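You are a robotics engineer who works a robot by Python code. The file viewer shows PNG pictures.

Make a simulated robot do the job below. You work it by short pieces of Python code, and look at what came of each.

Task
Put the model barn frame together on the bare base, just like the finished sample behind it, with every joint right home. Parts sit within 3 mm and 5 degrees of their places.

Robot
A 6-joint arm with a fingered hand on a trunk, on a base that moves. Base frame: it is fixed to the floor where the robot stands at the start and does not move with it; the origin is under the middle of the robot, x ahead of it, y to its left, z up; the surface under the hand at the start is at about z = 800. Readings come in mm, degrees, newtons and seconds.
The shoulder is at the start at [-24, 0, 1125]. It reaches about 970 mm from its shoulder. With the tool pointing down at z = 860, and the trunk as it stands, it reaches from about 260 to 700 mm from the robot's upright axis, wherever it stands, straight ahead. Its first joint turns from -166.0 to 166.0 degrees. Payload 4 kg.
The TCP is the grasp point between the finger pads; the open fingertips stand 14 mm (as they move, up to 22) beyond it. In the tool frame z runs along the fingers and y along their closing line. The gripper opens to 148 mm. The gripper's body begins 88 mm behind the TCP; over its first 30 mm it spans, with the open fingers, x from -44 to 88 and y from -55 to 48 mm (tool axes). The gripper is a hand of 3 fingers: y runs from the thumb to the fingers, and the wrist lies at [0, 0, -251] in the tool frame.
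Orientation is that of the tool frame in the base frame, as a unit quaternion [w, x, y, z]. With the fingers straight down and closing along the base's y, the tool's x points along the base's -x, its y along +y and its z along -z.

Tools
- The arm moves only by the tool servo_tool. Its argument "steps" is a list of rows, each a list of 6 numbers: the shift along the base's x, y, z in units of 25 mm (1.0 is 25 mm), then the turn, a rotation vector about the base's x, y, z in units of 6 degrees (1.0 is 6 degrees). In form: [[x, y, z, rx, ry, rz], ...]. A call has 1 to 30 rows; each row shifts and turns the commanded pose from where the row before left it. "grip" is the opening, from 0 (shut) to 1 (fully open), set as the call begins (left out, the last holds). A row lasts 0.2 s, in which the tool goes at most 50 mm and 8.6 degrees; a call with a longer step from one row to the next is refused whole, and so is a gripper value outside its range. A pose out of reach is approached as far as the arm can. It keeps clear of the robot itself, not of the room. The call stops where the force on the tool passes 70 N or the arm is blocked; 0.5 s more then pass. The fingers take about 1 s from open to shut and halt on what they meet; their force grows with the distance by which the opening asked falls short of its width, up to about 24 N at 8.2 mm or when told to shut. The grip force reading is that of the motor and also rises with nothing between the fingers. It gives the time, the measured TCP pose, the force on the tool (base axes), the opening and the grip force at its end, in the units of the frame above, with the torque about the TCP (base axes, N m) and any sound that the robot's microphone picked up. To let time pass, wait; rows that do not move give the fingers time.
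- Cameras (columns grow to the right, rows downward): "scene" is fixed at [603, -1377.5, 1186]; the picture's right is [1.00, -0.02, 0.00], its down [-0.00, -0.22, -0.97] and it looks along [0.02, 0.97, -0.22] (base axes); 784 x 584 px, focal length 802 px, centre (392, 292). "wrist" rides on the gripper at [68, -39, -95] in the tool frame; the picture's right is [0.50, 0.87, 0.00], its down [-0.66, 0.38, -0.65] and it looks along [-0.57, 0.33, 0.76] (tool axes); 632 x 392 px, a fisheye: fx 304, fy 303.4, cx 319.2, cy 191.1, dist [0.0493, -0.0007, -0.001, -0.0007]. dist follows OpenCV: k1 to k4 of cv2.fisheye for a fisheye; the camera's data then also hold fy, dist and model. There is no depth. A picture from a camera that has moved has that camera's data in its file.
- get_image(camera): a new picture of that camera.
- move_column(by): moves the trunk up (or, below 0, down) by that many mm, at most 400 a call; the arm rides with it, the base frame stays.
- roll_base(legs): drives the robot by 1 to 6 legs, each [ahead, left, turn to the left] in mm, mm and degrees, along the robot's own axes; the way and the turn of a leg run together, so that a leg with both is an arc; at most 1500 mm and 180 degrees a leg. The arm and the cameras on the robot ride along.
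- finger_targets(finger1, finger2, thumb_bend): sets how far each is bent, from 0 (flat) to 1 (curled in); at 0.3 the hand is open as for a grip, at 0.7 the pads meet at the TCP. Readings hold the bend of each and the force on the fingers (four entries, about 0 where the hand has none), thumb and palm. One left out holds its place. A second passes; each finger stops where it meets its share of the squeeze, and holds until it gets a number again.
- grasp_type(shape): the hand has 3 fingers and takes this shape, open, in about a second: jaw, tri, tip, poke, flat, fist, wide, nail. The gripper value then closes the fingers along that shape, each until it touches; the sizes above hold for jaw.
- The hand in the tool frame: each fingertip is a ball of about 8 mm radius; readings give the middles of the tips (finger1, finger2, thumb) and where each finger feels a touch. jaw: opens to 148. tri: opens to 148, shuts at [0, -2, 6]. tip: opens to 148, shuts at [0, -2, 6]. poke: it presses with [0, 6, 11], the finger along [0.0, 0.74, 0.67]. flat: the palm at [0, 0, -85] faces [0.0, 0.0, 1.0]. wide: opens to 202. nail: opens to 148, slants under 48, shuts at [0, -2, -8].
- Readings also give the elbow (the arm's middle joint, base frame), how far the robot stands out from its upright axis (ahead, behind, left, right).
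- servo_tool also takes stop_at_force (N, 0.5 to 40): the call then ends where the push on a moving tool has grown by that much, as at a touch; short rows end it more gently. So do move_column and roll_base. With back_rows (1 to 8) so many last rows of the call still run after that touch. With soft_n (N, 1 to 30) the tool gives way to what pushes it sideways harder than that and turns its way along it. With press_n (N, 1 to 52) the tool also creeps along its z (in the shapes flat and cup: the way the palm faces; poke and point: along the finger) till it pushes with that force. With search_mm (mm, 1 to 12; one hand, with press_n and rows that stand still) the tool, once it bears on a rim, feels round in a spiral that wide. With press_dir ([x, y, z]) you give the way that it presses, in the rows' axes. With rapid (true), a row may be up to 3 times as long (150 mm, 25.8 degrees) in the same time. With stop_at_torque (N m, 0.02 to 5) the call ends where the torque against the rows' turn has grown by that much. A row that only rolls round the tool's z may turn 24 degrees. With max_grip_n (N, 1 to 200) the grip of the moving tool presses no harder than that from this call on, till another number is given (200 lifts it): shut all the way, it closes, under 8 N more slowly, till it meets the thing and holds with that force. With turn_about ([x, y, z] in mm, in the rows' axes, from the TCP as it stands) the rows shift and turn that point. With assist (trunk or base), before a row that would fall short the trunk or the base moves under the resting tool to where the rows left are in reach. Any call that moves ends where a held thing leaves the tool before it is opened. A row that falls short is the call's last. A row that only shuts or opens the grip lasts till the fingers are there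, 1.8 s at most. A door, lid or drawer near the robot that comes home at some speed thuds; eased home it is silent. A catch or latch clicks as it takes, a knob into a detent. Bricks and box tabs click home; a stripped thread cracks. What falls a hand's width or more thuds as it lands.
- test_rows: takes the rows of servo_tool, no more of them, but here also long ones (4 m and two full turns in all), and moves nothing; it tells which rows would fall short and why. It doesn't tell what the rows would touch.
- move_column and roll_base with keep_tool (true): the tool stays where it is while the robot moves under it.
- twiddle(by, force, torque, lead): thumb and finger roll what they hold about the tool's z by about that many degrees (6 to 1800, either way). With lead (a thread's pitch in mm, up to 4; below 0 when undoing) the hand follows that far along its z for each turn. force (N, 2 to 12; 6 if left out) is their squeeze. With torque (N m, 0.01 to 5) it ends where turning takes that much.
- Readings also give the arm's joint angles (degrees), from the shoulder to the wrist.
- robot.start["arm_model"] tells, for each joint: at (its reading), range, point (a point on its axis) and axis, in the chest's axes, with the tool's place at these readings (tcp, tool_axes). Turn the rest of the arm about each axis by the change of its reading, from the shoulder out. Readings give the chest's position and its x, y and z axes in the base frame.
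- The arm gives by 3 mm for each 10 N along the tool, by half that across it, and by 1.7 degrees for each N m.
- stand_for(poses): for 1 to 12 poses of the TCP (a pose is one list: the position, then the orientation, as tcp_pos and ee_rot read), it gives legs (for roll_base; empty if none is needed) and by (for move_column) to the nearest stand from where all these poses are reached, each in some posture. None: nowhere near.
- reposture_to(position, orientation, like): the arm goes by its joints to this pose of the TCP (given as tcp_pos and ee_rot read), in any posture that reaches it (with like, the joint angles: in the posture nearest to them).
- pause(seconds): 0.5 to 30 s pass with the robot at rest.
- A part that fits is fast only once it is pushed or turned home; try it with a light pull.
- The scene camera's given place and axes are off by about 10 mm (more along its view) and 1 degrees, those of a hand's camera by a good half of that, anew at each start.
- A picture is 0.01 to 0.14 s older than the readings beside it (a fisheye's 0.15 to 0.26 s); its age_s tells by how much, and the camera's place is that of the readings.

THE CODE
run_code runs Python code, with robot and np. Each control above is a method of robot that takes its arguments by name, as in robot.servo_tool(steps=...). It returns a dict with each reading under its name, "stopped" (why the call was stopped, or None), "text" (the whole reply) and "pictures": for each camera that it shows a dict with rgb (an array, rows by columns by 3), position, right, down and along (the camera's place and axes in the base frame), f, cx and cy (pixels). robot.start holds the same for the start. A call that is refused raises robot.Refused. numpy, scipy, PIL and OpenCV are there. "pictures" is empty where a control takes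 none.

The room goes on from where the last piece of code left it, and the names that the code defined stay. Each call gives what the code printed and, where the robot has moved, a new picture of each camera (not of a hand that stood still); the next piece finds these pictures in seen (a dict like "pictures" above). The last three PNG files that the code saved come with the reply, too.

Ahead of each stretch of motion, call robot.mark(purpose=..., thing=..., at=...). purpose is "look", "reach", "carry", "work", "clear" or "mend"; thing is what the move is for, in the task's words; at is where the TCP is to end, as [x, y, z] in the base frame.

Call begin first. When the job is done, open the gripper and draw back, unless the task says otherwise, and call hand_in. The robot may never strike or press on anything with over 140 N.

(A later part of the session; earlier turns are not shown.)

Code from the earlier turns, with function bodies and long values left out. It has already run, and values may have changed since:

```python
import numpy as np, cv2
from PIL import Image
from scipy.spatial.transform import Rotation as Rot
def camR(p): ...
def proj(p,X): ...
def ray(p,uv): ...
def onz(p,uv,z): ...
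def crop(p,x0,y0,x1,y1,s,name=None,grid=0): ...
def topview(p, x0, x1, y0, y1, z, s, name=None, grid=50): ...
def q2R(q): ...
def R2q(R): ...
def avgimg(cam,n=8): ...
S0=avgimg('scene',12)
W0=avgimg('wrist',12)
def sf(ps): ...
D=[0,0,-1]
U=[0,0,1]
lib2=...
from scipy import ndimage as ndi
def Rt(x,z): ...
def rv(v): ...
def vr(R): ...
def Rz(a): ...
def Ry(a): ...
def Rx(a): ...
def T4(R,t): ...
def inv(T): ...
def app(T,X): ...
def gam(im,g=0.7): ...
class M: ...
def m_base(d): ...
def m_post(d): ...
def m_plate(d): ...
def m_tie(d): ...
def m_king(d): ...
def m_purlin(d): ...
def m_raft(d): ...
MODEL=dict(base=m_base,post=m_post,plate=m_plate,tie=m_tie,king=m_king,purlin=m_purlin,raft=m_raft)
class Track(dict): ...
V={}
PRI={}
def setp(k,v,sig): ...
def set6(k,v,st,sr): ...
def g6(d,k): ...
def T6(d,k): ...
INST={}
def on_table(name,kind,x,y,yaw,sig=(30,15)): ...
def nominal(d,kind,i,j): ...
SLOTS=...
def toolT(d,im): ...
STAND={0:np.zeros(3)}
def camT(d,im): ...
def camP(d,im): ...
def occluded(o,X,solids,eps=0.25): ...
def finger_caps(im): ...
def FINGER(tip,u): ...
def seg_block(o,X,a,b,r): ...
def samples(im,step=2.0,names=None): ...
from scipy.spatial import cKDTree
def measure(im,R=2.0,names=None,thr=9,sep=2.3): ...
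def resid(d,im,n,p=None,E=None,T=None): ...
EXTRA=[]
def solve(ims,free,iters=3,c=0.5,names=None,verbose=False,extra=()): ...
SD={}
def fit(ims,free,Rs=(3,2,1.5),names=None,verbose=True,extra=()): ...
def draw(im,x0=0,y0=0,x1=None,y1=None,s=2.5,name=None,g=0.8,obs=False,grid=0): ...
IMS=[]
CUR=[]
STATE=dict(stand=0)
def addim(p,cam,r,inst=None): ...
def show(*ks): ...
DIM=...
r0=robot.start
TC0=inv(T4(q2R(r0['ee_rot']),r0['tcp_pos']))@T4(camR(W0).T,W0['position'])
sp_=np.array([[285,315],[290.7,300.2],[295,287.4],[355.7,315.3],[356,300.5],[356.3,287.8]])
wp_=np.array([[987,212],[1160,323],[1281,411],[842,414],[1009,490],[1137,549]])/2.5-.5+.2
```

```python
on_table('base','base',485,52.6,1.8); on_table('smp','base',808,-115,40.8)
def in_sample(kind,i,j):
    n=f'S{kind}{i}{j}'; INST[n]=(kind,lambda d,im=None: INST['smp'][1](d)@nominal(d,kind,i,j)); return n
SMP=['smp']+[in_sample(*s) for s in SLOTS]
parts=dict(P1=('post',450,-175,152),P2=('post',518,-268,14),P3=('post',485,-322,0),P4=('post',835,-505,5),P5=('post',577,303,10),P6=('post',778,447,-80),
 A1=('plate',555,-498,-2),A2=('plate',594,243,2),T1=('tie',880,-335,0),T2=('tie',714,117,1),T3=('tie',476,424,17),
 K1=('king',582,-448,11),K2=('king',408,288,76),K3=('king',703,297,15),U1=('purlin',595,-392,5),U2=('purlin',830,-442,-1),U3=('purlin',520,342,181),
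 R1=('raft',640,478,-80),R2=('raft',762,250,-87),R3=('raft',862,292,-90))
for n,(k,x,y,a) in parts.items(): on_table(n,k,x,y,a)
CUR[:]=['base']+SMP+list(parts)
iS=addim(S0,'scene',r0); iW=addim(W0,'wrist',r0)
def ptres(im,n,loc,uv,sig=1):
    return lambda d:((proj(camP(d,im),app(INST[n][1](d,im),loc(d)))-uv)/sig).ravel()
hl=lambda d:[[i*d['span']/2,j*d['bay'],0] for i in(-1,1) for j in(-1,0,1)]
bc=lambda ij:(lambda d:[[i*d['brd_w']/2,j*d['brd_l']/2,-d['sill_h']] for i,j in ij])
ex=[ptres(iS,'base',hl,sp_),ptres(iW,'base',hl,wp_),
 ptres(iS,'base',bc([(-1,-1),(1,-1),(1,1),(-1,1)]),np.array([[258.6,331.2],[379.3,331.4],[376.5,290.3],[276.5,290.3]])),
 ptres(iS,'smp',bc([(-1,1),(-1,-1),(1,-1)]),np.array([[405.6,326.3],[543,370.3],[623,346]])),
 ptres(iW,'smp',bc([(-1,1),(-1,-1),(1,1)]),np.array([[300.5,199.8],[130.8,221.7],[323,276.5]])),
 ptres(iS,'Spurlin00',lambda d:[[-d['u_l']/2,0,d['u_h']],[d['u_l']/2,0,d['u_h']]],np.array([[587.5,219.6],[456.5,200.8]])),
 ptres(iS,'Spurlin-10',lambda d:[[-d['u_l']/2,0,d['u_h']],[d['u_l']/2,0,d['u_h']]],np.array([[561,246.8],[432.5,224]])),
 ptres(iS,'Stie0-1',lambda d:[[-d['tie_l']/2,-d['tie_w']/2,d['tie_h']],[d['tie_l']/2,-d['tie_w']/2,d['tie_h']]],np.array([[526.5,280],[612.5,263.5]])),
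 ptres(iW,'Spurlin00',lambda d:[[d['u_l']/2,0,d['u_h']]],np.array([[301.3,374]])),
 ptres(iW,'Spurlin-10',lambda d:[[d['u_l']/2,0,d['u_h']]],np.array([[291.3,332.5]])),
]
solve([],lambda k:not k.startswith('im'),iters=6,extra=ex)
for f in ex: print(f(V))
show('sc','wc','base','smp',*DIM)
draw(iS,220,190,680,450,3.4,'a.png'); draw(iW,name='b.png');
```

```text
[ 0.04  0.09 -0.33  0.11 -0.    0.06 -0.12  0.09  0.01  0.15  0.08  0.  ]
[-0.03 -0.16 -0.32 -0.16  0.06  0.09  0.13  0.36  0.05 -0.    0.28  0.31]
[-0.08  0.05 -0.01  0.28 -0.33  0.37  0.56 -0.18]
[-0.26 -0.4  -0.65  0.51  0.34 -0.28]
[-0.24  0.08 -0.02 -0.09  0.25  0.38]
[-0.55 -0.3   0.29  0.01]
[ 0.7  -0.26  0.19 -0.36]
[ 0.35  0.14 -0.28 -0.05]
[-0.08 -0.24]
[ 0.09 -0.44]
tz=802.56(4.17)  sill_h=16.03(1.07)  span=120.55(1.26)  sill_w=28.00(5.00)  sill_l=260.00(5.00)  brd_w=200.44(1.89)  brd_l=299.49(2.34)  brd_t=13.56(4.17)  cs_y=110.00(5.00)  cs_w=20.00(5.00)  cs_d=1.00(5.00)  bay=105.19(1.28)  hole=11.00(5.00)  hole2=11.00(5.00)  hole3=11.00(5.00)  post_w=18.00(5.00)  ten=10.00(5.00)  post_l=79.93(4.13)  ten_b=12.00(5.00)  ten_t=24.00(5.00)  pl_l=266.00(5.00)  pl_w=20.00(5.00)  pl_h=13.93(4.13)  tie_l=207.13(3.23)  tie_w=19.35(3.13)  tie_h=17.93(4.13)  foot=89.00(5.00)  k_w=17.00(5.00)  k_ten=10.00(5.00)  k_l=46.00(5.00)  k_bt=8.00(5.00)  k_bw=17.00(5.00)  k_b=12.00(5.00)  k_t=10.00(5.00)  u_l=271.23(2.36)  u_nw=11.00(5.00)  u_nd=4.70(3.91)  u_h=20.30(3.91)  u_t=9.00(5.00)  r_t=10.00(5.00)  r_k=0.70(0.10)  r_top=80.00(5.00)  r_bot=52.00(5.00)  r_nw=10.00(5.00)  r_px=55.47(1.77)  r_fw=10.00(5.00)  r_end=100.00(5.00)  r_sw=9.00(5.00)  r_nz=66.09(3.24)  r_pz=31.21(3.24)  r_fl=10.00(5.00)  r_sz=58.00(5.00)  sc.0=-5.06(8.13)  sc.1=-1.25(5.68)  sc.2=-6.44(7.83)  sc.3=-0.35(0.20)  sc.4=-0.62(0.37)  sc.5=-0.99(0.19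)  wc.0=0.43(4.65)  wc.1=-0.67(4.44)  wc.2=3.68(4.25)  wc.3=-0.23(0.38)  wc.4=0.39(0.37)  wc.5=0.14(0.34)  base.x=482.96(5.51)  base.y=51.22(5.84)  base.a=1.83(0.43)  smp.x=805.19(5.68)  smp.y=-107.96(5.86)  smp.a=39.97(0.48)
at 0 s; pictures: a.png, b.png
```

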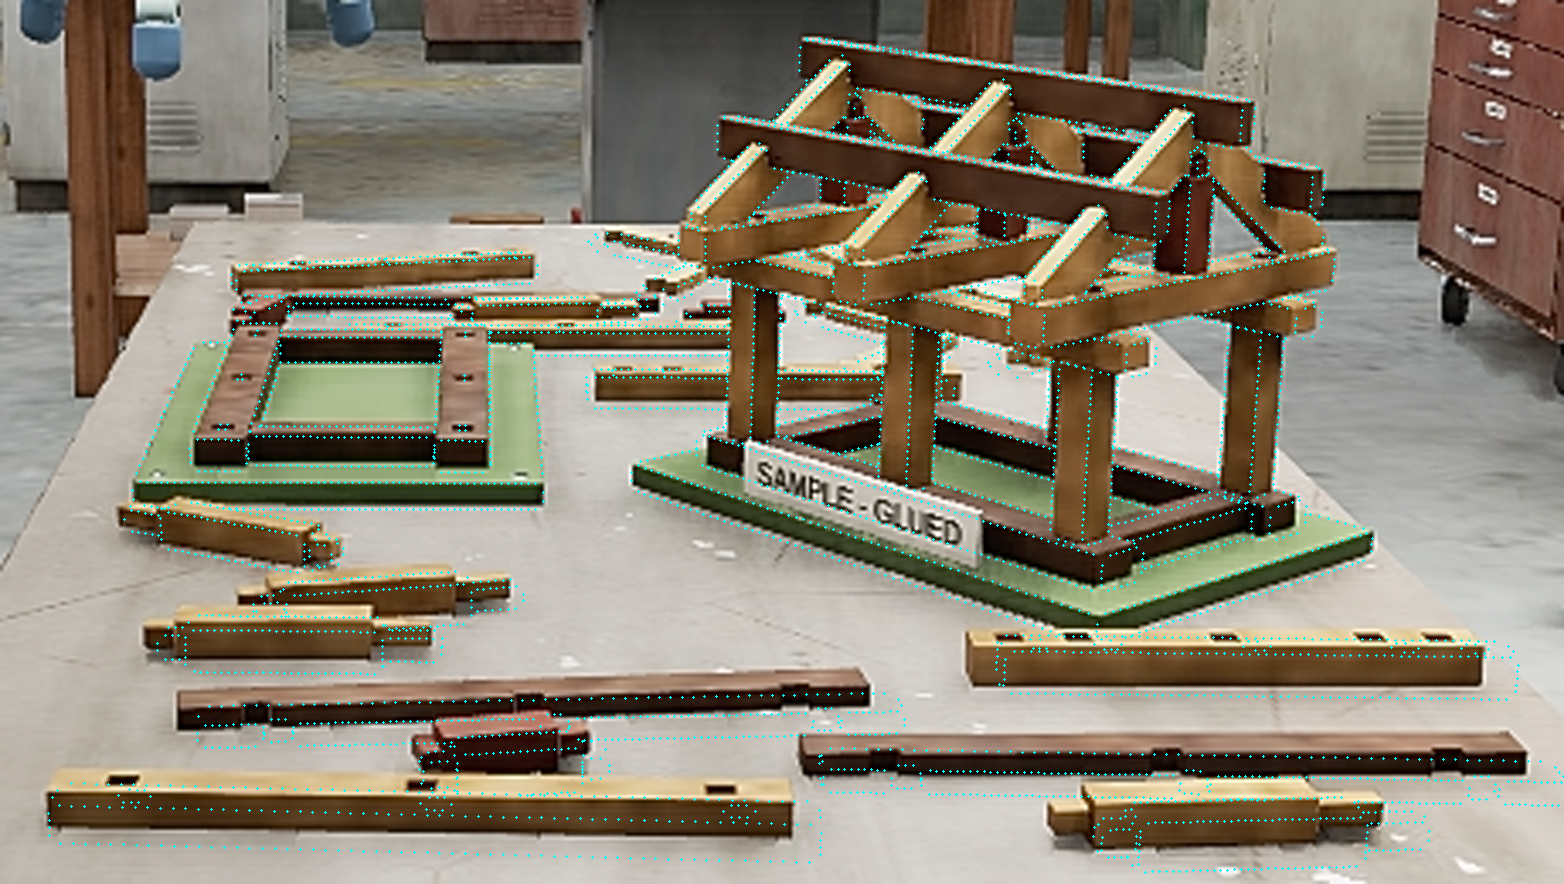

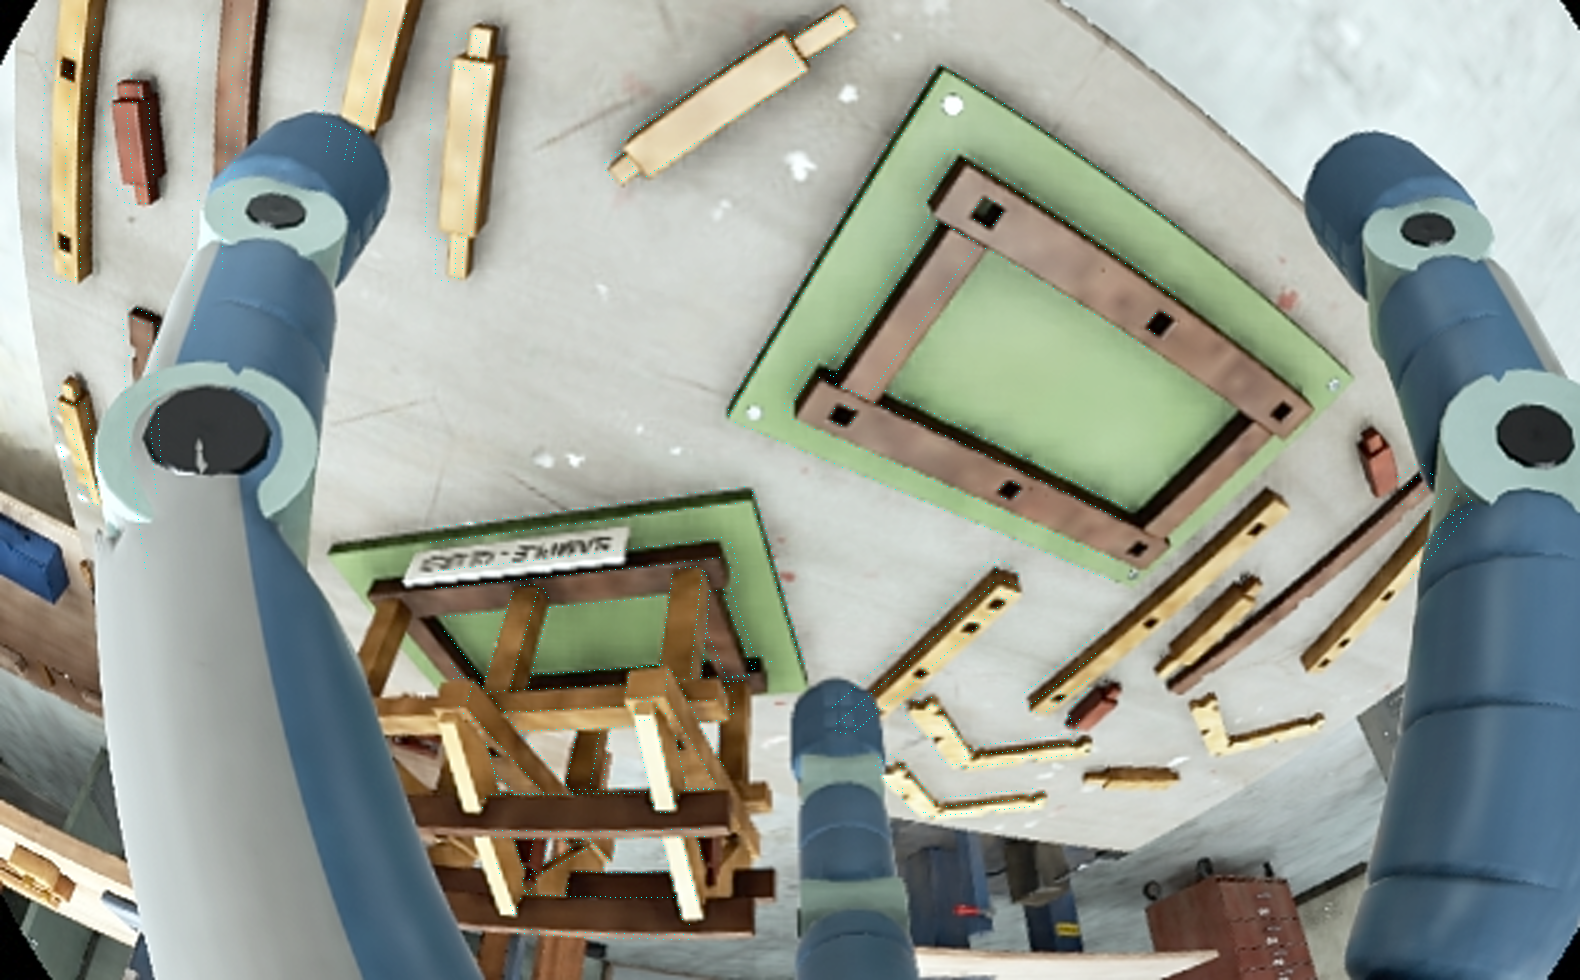

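```python
lib3=r'''
def draw(im,x0=0,y0=0,x1=None,y1=None,s=2.5,name=None,g=0.8,obs=False,grid=0,col=(0,255,255)):
    rgb=im['p']['rgb']; x1=x1 or rgb.shape[1]; y1=y1 or rgb.shape[0]
    c=crop(gam(rgb,g),x0,y0,x1,y1,s,grid=grid); c0=c.copy()
    f=lambda u:(int(((u[0]-x0+.5)*s-.5)*16),int(((u[1]-y0+.5)*s-.5)*16))
    for n,o in samples(im).items():
        for i in range(len(o['u'])):
            u=o['u'][i]; t=np.array([o['n'][i][1],-o['n'][i][0]])
            cv2.line(c,f(u-t*.8),f(u+t*.8),col,1,cv2.LINE_AA,4)
    if obs:
        for n,o in im.get('obs',{}).items():
            for u in o['m']: cv2.circle(c,f(u),16,(255,0,255),-1,cv2.LINE_AA,4)
    if name: Image.fromarray(c).save(name)
    return c
def recentre(*names):
    for k in V:
        if any(k.startswith(n+'.') for n in names): PRI[k]=(V[k],PRI[k][1])
'''
exec(lib3)
for k,v in dict(tz=802,sill_h=16,span=120,bay=105,brd_w=200,brd_l=300,brd_t=12,r_px=55.5,tie_l=206,tie_w=18,pl_w=18,sill_l=250,sill_w=26,cs_y=105,foot=87,pl_l=262,r_top=82,r_bot=55,k_l=44).items(): setp(k,v,4)
def pts(n,im,loc,uv): return ptres(im,n,loc,np.array(uv,float))
ex2=[
 pts('A1',iS,lambda d:[[-d['bay'],0,d['pl_h']],[0,0,d['pl_h']],[d['bay'],0,d['pl_h']]],[[255.7,418.8],[343.5,420.4],[431.7,421.7]]),
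 pts('T1',iS,lambda d:[[-d['foot'],0,d['tie_h']],[0,0,d['tie_h']],[d['foot'],0,d['tie_h']]],[[516.3,376.7],[579.6,376.7],[642.3,376.7]]),
 pts('U2',iS,lambda d:[[-d['u_l']/2,-d['u_t']/2,0],[d['u_l']/2,-d['u_t']/2,0]],[[455.7,411.3],[668.7,410.7]]),
 pts('U1',iS,lambda d:[[-d['u_l']/2,-d['u_t']/2,0],[d['u_l']/2,-d['u_t']/2,0]],[[271.6,397.5],[475.3,391.2]]),
 pts('P4',iS,lambda d:[[d['post_w']/2,-d['post_w']/2,0],[d['post_w']/2,-d['post_w']/2,d['post_l']]],[[541.3,438.8],[607,436.7]]),
 pts('P3',iS,lambda d:[[d['post_w']/2,-d['post_w']/2,0],[d['post_w']/2,-d['post_w']/2,d['post_l']]],[[271,383.5],[328.5,383.4]]),
 pts('P2',iS,lambda d:[[-d['post_w']/2,-d['post_w']/2,0],[-d['post_w']/2,-d['post_w']/2,d['post_l']]],[[298.8,362.4],[353,358.8]]),
 pts('K1',iS,lambda d:[[-d['k_w']/2,-d['k_w']/2,0],[-d['k_w']/2,-d['k_w']/2,d['k_l']]],[[383.6,403.5],[349.5,406.3]]),
]
for k,v in {'K1.a':200,'K2.a':76,'K3.a':15}.items(): setp(k,v,15)
solve([],lambda k:k.split('.')[0] in parts,iters=6,extra=ex2)
for f in ex2: print(f(V))
recentre(*parts)
fr=lambda k:not k.startswith('im0') 
fit([iS,iW],fr,Rs=(3,2.5,2,1.5,1.5))
show('sc','wc','base','smp',*DIM); show(*parts)
draw(iS,220,190,680,450,3.4,'a.png'); draw(iW,name='b.png');crop(gam(S0['rgb']),180,0,360,220,6,'c.png',grid=10);
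```

```text
[ 0.61  0.29  0.12  0.04 -0.73  0.1 ]
[ 0.95 -0.46 -0.15  0.15 -0.79  0.75]
[ 0.45 -0.1  -0.45  0.5 ]
[ 0.25  0.06 -0.24  0.22]
[ 0.27 -0.15 -0.26  0.27]
[ 0.23  0.07 -0.22  0.05]
[ 0.08 -0.   -0.07  0.09]
[-0.01 -0.09  0.01  0.1 ]
n 5541 med 0.208 step 0.571
n 5566 med 0.207 step 0.478
tz=803.27(3.06)  sill_h=15.87(0.13)  span=120.26(0.55)  sill_w=25.79(0.17)  sill_l=249.46(1.14)  brd_w=200.07(0.93)  brd_l=299.95(1.37)  brd_t=12.50(0.12)  cs_y=104.82(0.48)  cs_w=19.65(0.20)  cs_d=0.12(0.13)  bay=105.26(0.48)  hole=11.07(0.17)  hole2=10.14(0.32)  hole3=10.92(0.31)  post_w=17.15(0.11)  ten=8.94(0.13)  post_l=81.19(0.38)  ten_b=12.53(0.21)  ten_t=24.99(0.20)  pl_l=260.91(1.20)  pl_w=20.88(0.30)  pl_h=13.65(0.12)  tie_l=207.61(0.97)  tie_w=19.28(0.21)  tie_h=17.59(0.12)  foot=88.15(0.49)  k_w=17.38(0.15)  k_ten=9.18(0.27)  k_l=44.75(0.27)  k_bt=6.43(0.48)  k_bw=17.29(0.54)  k_b=12.90(0.36)  k_t=8.71(0.43)  u_l=270.73(1.24)  u_nw=9.02(0.27)  u_nd=3.87(0.27)  u_h=19.54(0.19)  u_t=8.97(0.09)  r_t=10.30(0.12)  r_k=0.69(0.00)  r_top=76.84(0.40)  r_bot=50.38(0.30)  r_nw=10.18(0.36)  r_px=54.53(0.29)  r_fw=3.82(1.40)  r_end=101.25(0.50)  r_sw=9.81(0.61)  r_nz=64.83(0.42)  r_pz=29.87(0.32)  r_fl=9.20(0.56)  r_sz=59.94(0.48)  sc.0=-3.48(7.23)  sc.1=-5.55(3.04)  sc.2=-5.26(6.29)  sc.3=-0.56(0.01)  sc.4=-0.69(0.31)  sc.5=-0.83(0.08)  wc.0=0.61(3.75)  wc.1=-1.47(3.48)  wc.2=3.53(3.43)  wc.3=-0.26(0.12)  wc.4=0.35(0.24)  wc.5=0.25(0.26)  base.x=483.23(4.13)  base.y=51.48(3.97)  base.a=1.64(0.33)  smp.x=805.11(4.06)  smp.y=-109.15(4.16)  smp.a=39.81(0.32)
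P1.x=448.00(3.73)  P1.y=-173.69(3.72)  P1.a=153.35(0.35)  P2.x=510.00(3.68)  P2.y=-255.98(3.68)  P2.a=14.96(0.39)  P3.x=478.31(3.68)  P3.y=-307.85(3.68)  P3.a=3.13(0.45)  P4.x=822.95(4.14)  P4.y=-487.64(4.24)  P4.a=5.69(0.39)  P5.x=578.03(4.95)  P5.y=294.97(5.28)  P5.a=15.40(2.16)  P6.x=782.53(6.24)  P6.y=455.72(7.43)  P6.a=-77.37(3.97)  A1.x=549.16(3.85)  A1.y=-479.47(3.81)  A1.a=-0.57(0.36)  A2.x=595.91(4.79)  A2.y=245.99(4.54)  A2.a=3.47(0.72)  T1.x=868.34(4.07)  T1.y=-327.64(4.28)  T1.a=1.40(0.44)  T2.x=718.88(4.46)  T2.y=124.40(4.32)  T2.a=2.18(0.41)  T3.x=473.09(5.43)  T3.y=422.46(4.93)  T3.a=16.33(0.75)  K1.x=574.52(3.81)  K1.y=-439.43(3.78)  K1.a=194.75(0.49)  K2.x=405.74(4.89)  K2.y=284.07(4.68)  K2.a=73.00(1.07)  K3.x=705.84(5.06)  K3.y=300.41(4.76)  K3.a=5.63(2.90)  U1.x=584.17(3.74)  U1.y=-369.94(3.75)  U1.a=6.86(0.34)  U2.x=823.68(4.06)  U2.y=-421.86(4.19)  U2.a=1.65(0.34)  U3.x=522.88(5.06)  U3.y=333.39(4.85)  U3.a=178.96(0.77)  R1.x=633.85(5.66)  R1.y=463.07(5.27)  R1.a=-79.94(0.63)  R2.x=765.61(4.95)  R2.y=257.06(4.71)  R2.a=-87.90(0.41)  R3.x=869.93(5.25)  R3.y=300.81(5.06)  R3.a=-88.22(0.39)
at 0 s; pictures: a.png, b.png, c.png
```

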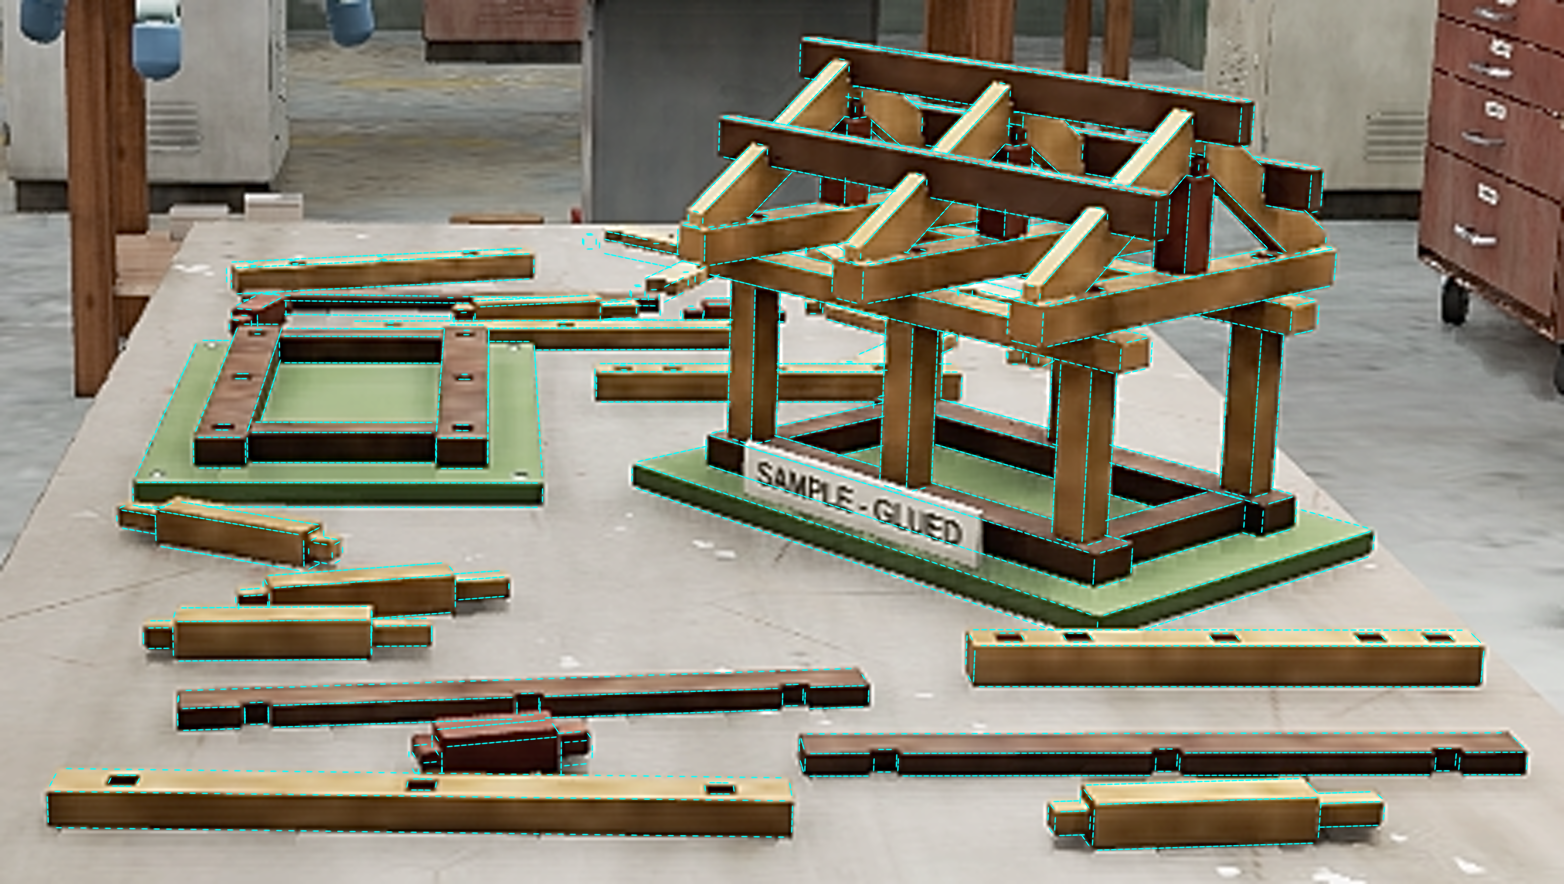

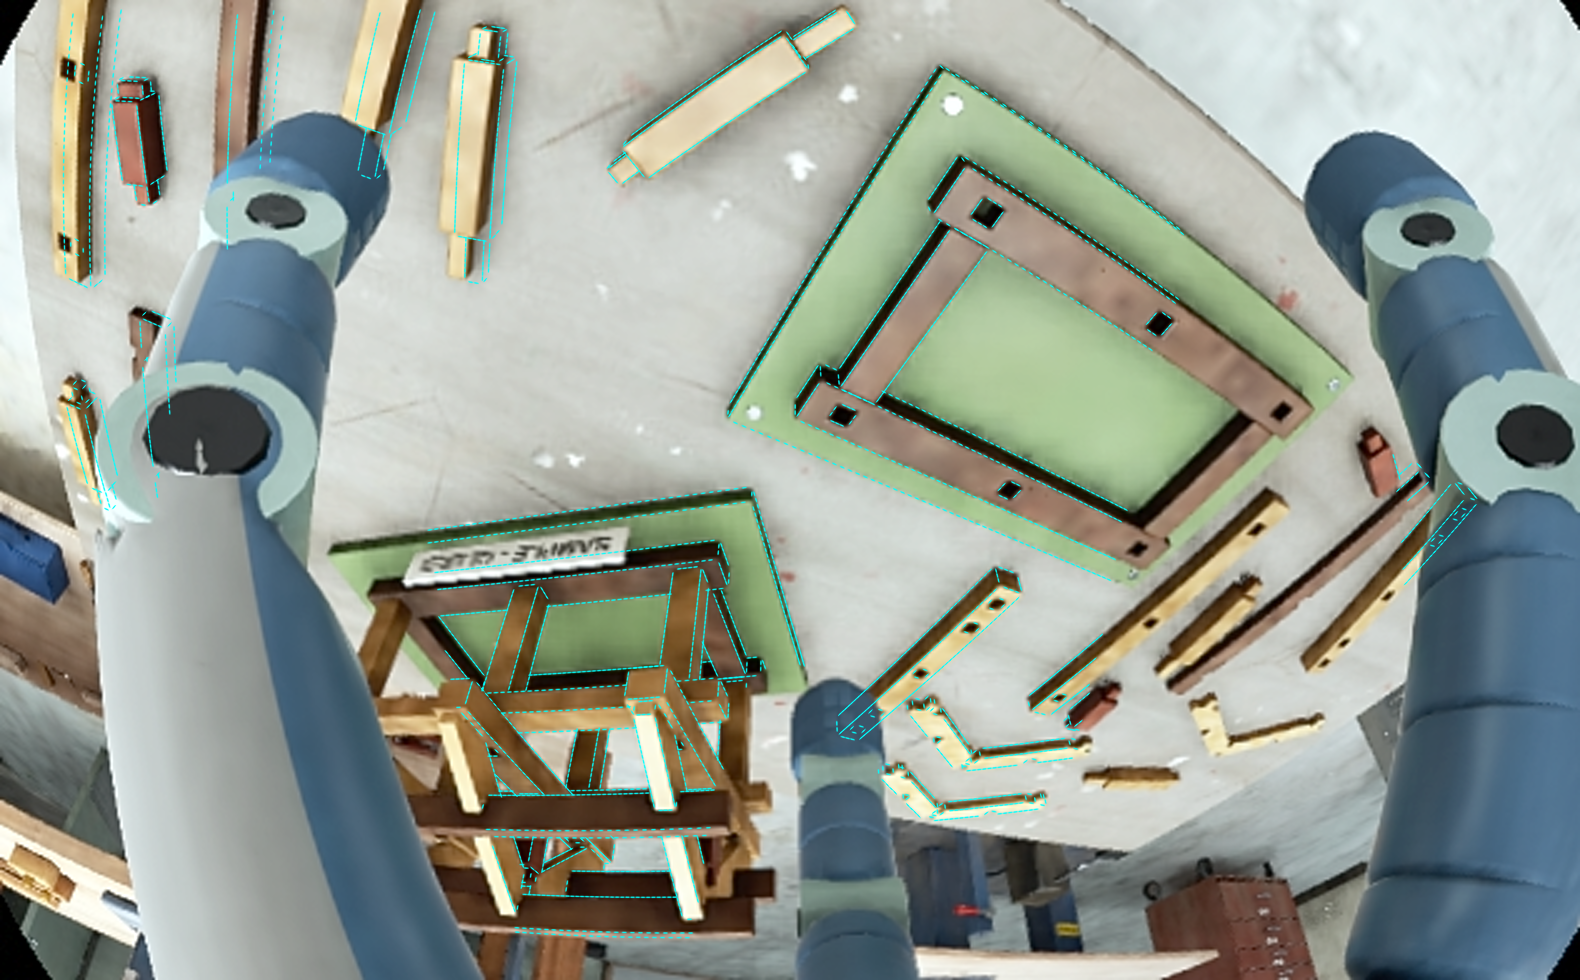

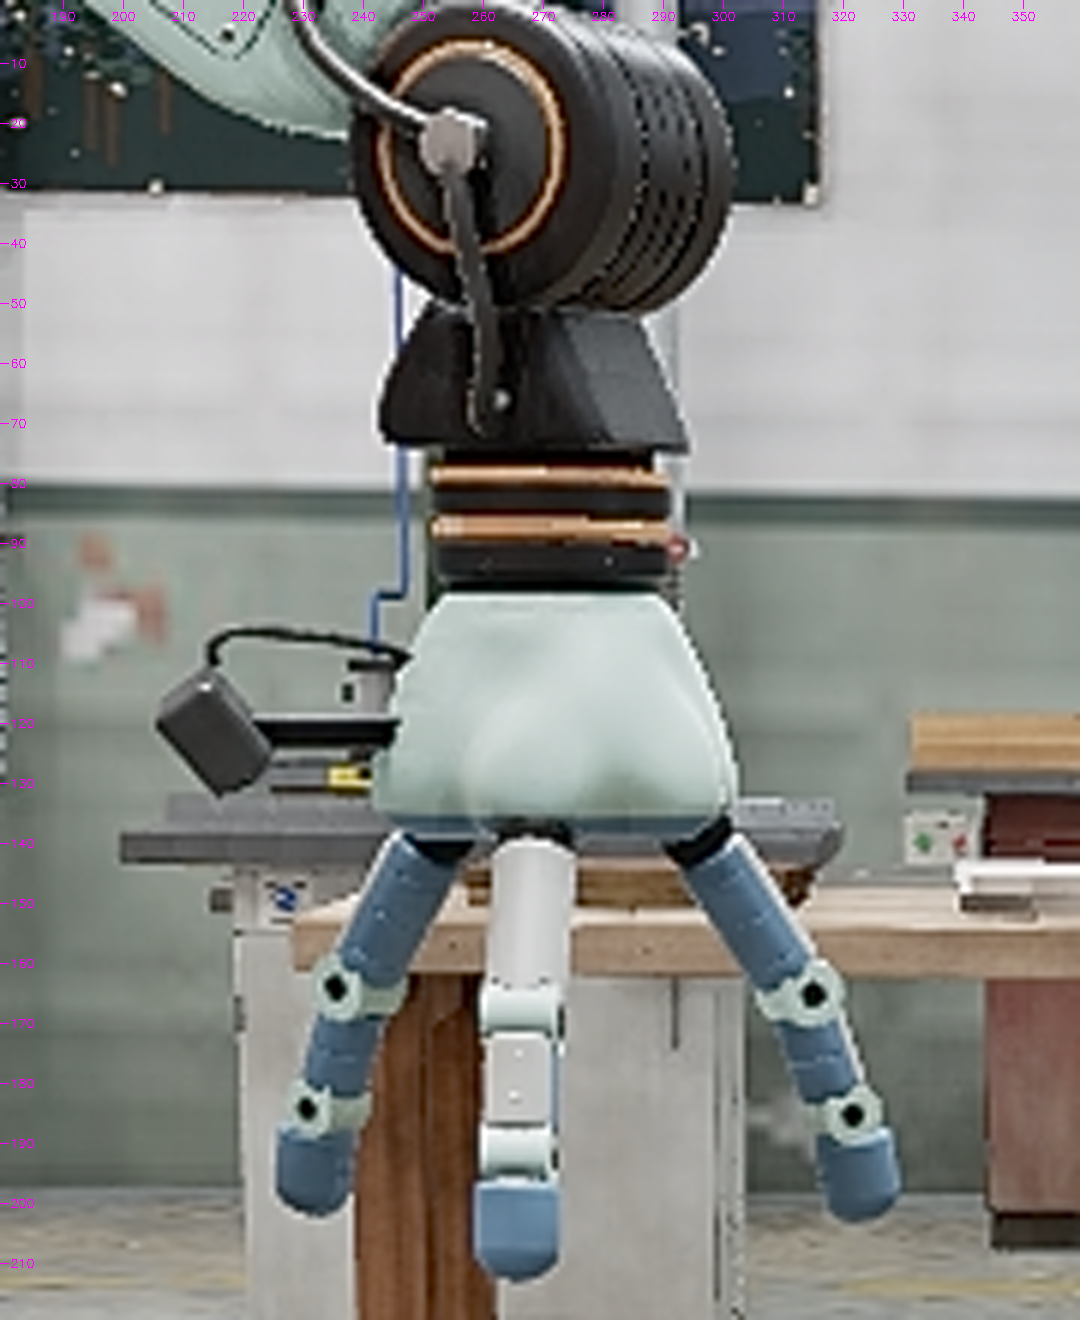

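```python
lib3+=r'''
from scipy.optimize import least_squares
AM=robot.start['arm_model']; JI=[0,1,3,4,5,6]
def chestT(r): return T4(np.array(r['chest axes']).T,r['chest position'])
def fk(q,C,pts=False):
    T=np.eye(4); P=[]
    for i in JI:
        a=np.array(AM['axis'][i]); a=a/np.linalg.norm(a); p=np.array(AM['point'][i]); P.append(app(C@T,p))
        R=rv(a*(q[i]-AM['at'][i])); T=T@T4(R,p-R@p)
    T=C@T@T4(np.array(AM['tool_axes']).T,AM['tcp'])
    return (T,P) if pts else T
def ik(T,C,q0):
    q=np.array(q0,float); lo=np.array(AM['range'])[JI,0]; hi=np.array(AM['range'])[JI,1]
    def f(x):
        q[JI]=x; A=fk(q,C); return np.r_[A[:3,3]-T[:3,3],3*vr(A[:3,:3]@T[:3,:3].T)]
    s=least_squares(f,np.clip(q[JI],lo+.01,hi-.01),bounds=(lo,hi),max_nfev=40); q[JI]=s.x
    return q,np.linalg.norm(s.fun)
def interp(A,B,n):
    w=vr(B[:3,:3]@A[:3,:3].T); return [T4(rv(w*s)@A[:3,:3],A[:3,3]+(B[:3,3]-A[:3,3])*s) for s in np.arange(1,n+1)/n]
def rows_of(A,Ts):
    out=[]
    for B in Ts:
        out.append([float(v) for v in np.r_[(B[:3,3]-A[:3,3])/25,vr(B[:3,:3]@A[:3,:3].T)/6]]); A=B
    return out
def poseT(r): return T4(q2R(r['ee_rot']),r['tcp_pos'])
def Tdown(x,y,z,yaw): return T4(Rz(yaw)@np.diag([1.,-1,-1]),[x,y,z])
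'''
exec(lib3)
C0=chestT(r0); q0=np.array(r0['joint angles']); print(fk(q0,C0))
A=poseT(r0)
for x in (680,700,740,780,820,860,900):
    t=robot.test_rows(steps=rows_of(A,[Tdown(x,0,822,180)])); print(x,t['text'])
pS=camP(V,iS); pW=camP(V,iW)
print('table corners',onz(pS,[[166,455],[736,452],[277,255],[500,256]],V['tz']))
print('edge W',onz(pW,np.array([[1065,0],[1130,850],[800,810],[1400,690],[15,100]])/2.5,V['tz']))
def ony(p,uv,y):
    d=ray(p,uv); o=p['position']; return o+d*((y-o[1])/d[...,1])[...,None]
print('body',ony(pS,np.array([[92,300],[145,500],[112,560],[58,130],[60,235]]),0))
print('leg',ony(pS,np.array([[212,490],[268,490],[630,490],[677,490],[400,513]]),-480))
```

```text
[[  -1.      0.     -0.    433.65]
 [   0.      1.     -0.   -144.48]
 [   0.     -0.     -1.   1038.96]
 [   0.      0.      0.      1.  ]]
680 every row is in reach
fingertips at the last pose, as now bent (base frame): [[609.0, 42.0, 816.0], [751.0, 42.0, 816.0], [680.0, -81.0, 816.0]]
700 every row is in reach
fingertips at the last pose, as now bent (base frame): [[629.0, 42.0, 816.0], [771.0, 42.0, 816.0], [700.0, -81.0, 816.0]]
740 would fall short: row 1 (row 1: the arm is stretched; short by 54.0 mm and 0.0 degrees; no clear posture reaches the last pose from here; it does with the base 100.0 mm ahead and 0.0 to the left; it does with the tool turned by [0.0, -30.0, 0.0] degrees about the base axes; with assist the robot looks for a place from which the rows are in reach)
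fingertips at the last pose, as now bent (base frame): [[669.0, 42.0, 816.0], [811.0, 42.0, 816.0], [740.0, -81.0, 816.0]]
780 would fall short: row 1 (row 1: the arm is stretched; short by 101.0 mm and 0.0 degrees; no clear posture reaches the last pose from here; it does with the base 200.0 mm ahead and 0.0 to the left; with assist the robot looks for a place from which the rows are in reach)
fingertips at the last pose, as now bent (base frame): [[709.0, 42.0, 816.0], [851.0, 42.0, 816.0], [780.0, -81.0, 816.0]]
820 would fall short: row 1 (row 1: the arm is stretched; short by 146.0 mm and 0.0 degrees; no clear posture reaches the last pose from here; it does with the base 200.0 mm ahead and 0.0 to the left; with assist the robot looks for a place from which the rows are in reach)
fingertips at the last pose, as now bent (base frame): [[749.0, 42.0, 816.0], [891.0, 42.0, 816.0], [820.0, -81.0, 816.0]]
860 would fall short: row 1 (row 1: the arm is stretched; short by 191.0 mm and 0.0 degrees; no clear posture reaches the last pose from here; it does with the base 300.0 mm ahead and 0.0 to the left; with assist the robot looks for a place from which the rows are in reach)
fingertips at the last pose, as now bent (base frame): [[789.0, 42.0, 816.0], [931.0, 42.0, 816.0], [860.0, -81.0, 816.0]]
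900 would fall short: row 1 (row 1: the arm is stretched; short by 234.0 mm and 0.0 degrees; no clear posture reaches the last pose from here; it does with the base 300.0 mm ahead and 0.0 to the left; with assist the robot looks for a place from which the rows are in reach)
fingertips at the last pose, as now bent (base frame): [[829.0, 42.0, 816.0], [971.0, 42.0, 816.0], [900.0, -81.0, 816.0]]
table corners [[ 354.73 -551.18  803.27]
 [1002.42 -530.05  803.27]
 [ 318.91  630.73  803.27]
 [ 890.41  648.58  803.27]]
edge W [[ 334.59  -72.4   803.27]
 [ 953.2   651.83  803.27]
 [ 999.82  187.91  803.27]
 [ 557.14  661.84  803.27]
 [ 588.14 -545.54  803.27]]
body [[  77.42    0.    840.7 ]
 [ 147.71    0.    452.61]
 [  76.72    0.    325.47]
 [  42.6     0.   1135.84]
 [  30.72    0.    956.69]]
leg [[ 387.59 -480.    723.97]
 [ 456.25 -480.    724.6 ]
 [ 901.14 -480.    728.71]
 [ 959.03 -480.    729.25]
 [ 618.69 -480.    694.99]]
at 0 s; pictures: scene, wrist
```

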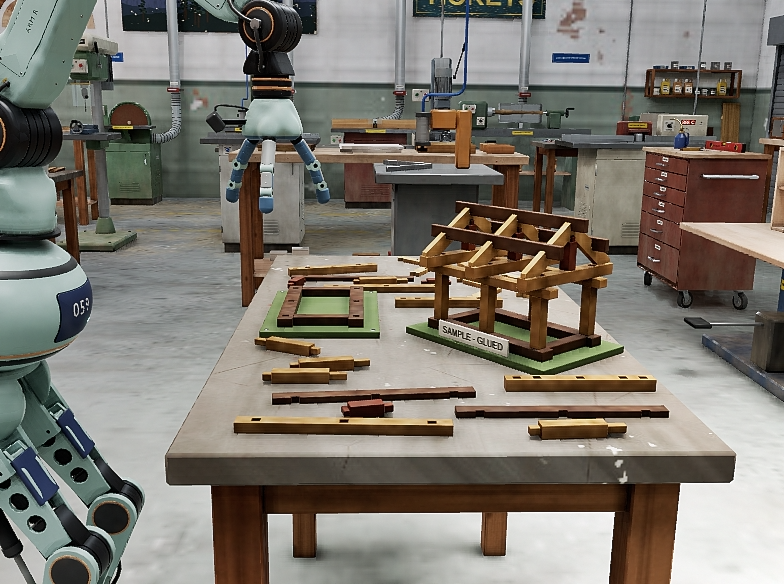

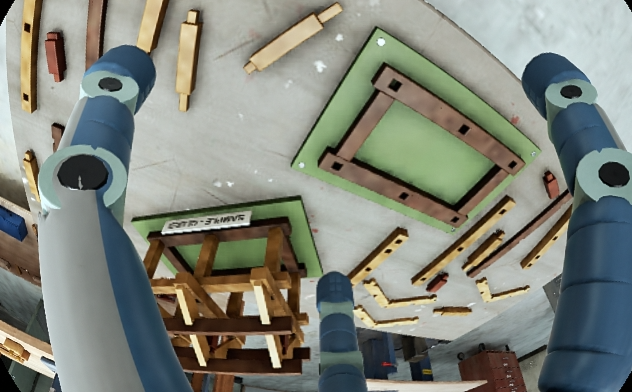

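```python
lib3+=r'''
def path(A,Ws,v=40,w=8.0,smooth=1.5):
    # flowing path through the poses Ws (corners rounded, eased at both ends), one pose a row
    vs=v if hasattr(v,'__len__') else [v]*len(Ws); P=[A[:3,3]]; Q=[Rot.from_matrix(A[:3,:3]).as_quat()]; B=A; K=20
    for W,vv in zip(Ws,vs):
        t=max(np.linalg.norm(W[:3,3]-B[:3,3])/vv,np.linalg.norm(vr(W[:3,:3]@B[:3,:3].T))/w,.05)
        for T in interp(B,W,int(np.ceil(t*K))):
            q=Rot.from_matrix(T[:3,:3]).as_quat(); P.append(T[:3,3]); Q.append(q if q@Q[-1]>0 else -q)
        B=W
    X=np.hstack([P,Q]); m=max(1,int(smooth*K)); X=np.vstack([[X[0]]*(m-1),X,[X[-1]]*(m-1)])
    X=np.stack([np.convolve(X[:,i],np.ones(m)/m,'valid') for i in range(7)],1)
    n=int(np.ceil((len(X)-1)/K)); ii=np.arange(1,n+1)/n*(len(X)-1)
    X=np.stack([np.interp(ii,np.arange(len(X)),X[:,i]) for i in range(7)],1)
    return [T4(Rot.from_quat(x[3:]).as_matrix(),x[:3]) for x in X]
LAST={'r':robot.start}; LOG=[]
def cur(): return poseT(LAST['r'])
def brief(r):
    T=poseT(r); print('t',r['time_s'],'stop',r['stopped'],'tcp',r['tcp_pos'],'F',r['force'],'Tq',r['wrist_torque'],'grip',r['grip_width'],r['finger_force'])
def took(r,quiet=False):
    LAST['r']=r; LOG.append({k:v for k,v in r.items() if k!='pictures'})
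    if not quiet: brief(r)
    for k in r:
        if 'sound' in k or 'hear' in k: print('  ',k,r[k])
    return r
def check(Ts,C=None,q=None,verbose=True):
    C=chestT(LAST['r']) if C is None else C; q=np.array(LAST['r']['joint angles']) if q is None else q; qs=[];es=[]
    for T in Ts: q,e=ik(T,C,q); qs.append(q.copy()); es.append(e)
    qs=np.array(qs)
    if verbose: print('rows',len(Ts),'err',np.round(max(es),1),'min',qs.min(0).round(),'max',qs.max(0).round(),'end',qs[-1].round(),'dq',np.abs(np.diff(qs,axis=0)).max().round() if len(qs)>1 else 0)
    return qs,np.array(es)
def run(Ts,quiet=False,still=0,**kw):
    R=rows_of(cur(),Ts)+[[0.]*6]*still
    n=int(np.ceil(len(R)/30)); m=int(np.ceil(len(R)/n))
    for i in range(0,len(R),m):
        r=took(robot.servo_tool(steps=R[i:i+m],**kw),quiet)
        if r['stopped']: print(r['text']); break
    return r
def go(Ws,v=40,w=8.0,smooth=1.5,**kw): return run(path(cur(),Ws,v,w,smooth),**kw)
def mark(p,thing,T): robot.mark(purpose=p,thing=thing,at=[float(round(x,1)) for x in (T[:3,3] if np.ndim(T)==2 else T)])
def snap(scene=False,inst=None,n=4):
    r=LAST['r']; a=addim(avgimg('wrist',n),'wrist',r,inst)
    if scene: return a,addim(avgimg('scene',2),'scene',r,inst)
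    return a
def up(T,dz,dx=0,dy=0): T=T.copy(); T[:3,3]+=[dx,dy,dz]; return T
def poseof(n): return INST[n][1](V,None)
def FINGER(tip,u):
    r=tip@u; b=np.interp(r,[8,22,31,45,60,82],[1,.8,.68,.5,.3,0]); a=np.radians(np.array([34,18,5])-b*np.array([40,45,53]))
    z=np.array([0,0,1.]); p0=u*42-85*z; p2=tip-19*(u*np.sin(a[2])+z*np.cos(a[2])); p1=p2-32*(u*np.sin(a[1])+z*np.cos(a[1]))
    return [(p0,p1,12.5),(p1,p2,11.5),(p2,tip,10.5)]
def finger_caps(im):
    out=[]
    for k,tip in enumerate(im['tips']): out+=FINGER(np.array(tip,float),np.array([[.866,.5,0],[-.866,.5,0],[0,-1,0]][k]))
    return out
'''
exec(lib3)
def grasp_post(n,h=55,zc=10.5,tipz=11,off=5.5):
    T=poseof(n); a=V[n+'.a']; c=app(T,[0,0,h]); G=Tdown(c[0],c[1],V['tz']+zc+tipz,a); G[:3,3]+=G[:3,1]*off; return G
G=grasp_post('P2'); print(G)
H=up(G,85)
mid=Tdown(480,-205,985,97)
Ts=path(cur(),[mid]); check(Ts); qs,_=check(Ts+path(mid,[H]))
mark('reach','post',H)
r=run(Ts,grip=0.55); i1=snap(); print(r['fingertips'],r['bend'])
r=go([H],grip=0.32); i2,i2s=snap(True); print(r['text'])
draw(i1,name='a.png'); draw(i2,name='b.png');
```

```text
[[   0.97    0.26    0.    525.34]
 [   0.26   -0.97    0.   -257.58]
 [   0.      0.     -1.    824.77]
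 [   0.      0.      0.      1.  ]]
rows 12 err 0.0 min [  19.   16.    0.   92.    3.   53. -108.] max [ 23.  28.   0. 102.   4.  55. -32.] end [ 23.  28.   0.  92.   4.  53. -32.] dq 7.0
rows 24 err 0.0 min [  19.   16.    0.   78.    3.   53. -108.] max [ 26.  43.   0. 102.   4.  55.  47.] end [26. 43.  0. 78.  4. 53. 47.] dq 8.0
t 2.9 stop None tcp [479.3, -204.9, 985.1] F [0.0, 0.1, 0.3] Tq [-0.01, 0.04, 0.01] grip 80.7 0.0
[[40.5, 23.6, 5.9], [-41.4, 24.9, 5.9], [0.1, -49.4, 5.4]] [0.48, 0.48, 0.48]
t 5.7 stop None tcp [525.6, -256.2, 908.7] F [0.1, 0.2, 0.3] Tq [0.02, 0.0, 0.02] grip 48.4 0.0
time_s: 5.7
tcp_pos: [525.6, -256.2, 908.7]
ee_rot: [0.001, 0.991, 0.13, -0.002]
force: [0.1, 0.2, 0.3]
wrist_torque: [0.02, 0.0, 0.02]
grip_width: 48.4
finger_force: 0.0
shape: jaw
bend: [0.57, 0.57, 0.57]
finger forces: [0.0, 0.0, 0.0, 0.0, 0.0, 0.1]
fingertips: [[27.0, 16.3, 5.6], [-26.2, 16.9, 5.1], [0.1, -32.2, 6.5]]
joint angles: [25.3, 42.7, 0.0, 77.6, 3.8, 53.0, 47.6]
elbow: [259.5, -121.8, 1339.8]
joints allow a turn about the tool's z of: [120.0, -220.0]
trunk travel left (down, up): [-275.0, 42.0]
robot x, y, heading: [1.2, 0.9, 0.1]
stands out: [608.0, 278.0, 350.0, 313.0]
chest position: [-54.9, 0.6, 1130.0]
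chest axes: [[0.9912, 0.0, -0.1323], [0.0, 1.0, 0.0001], [0.1323, -0.0001, 0.9912]]
at 6 s; pictures: scene, wrist, a.png, b.png
```

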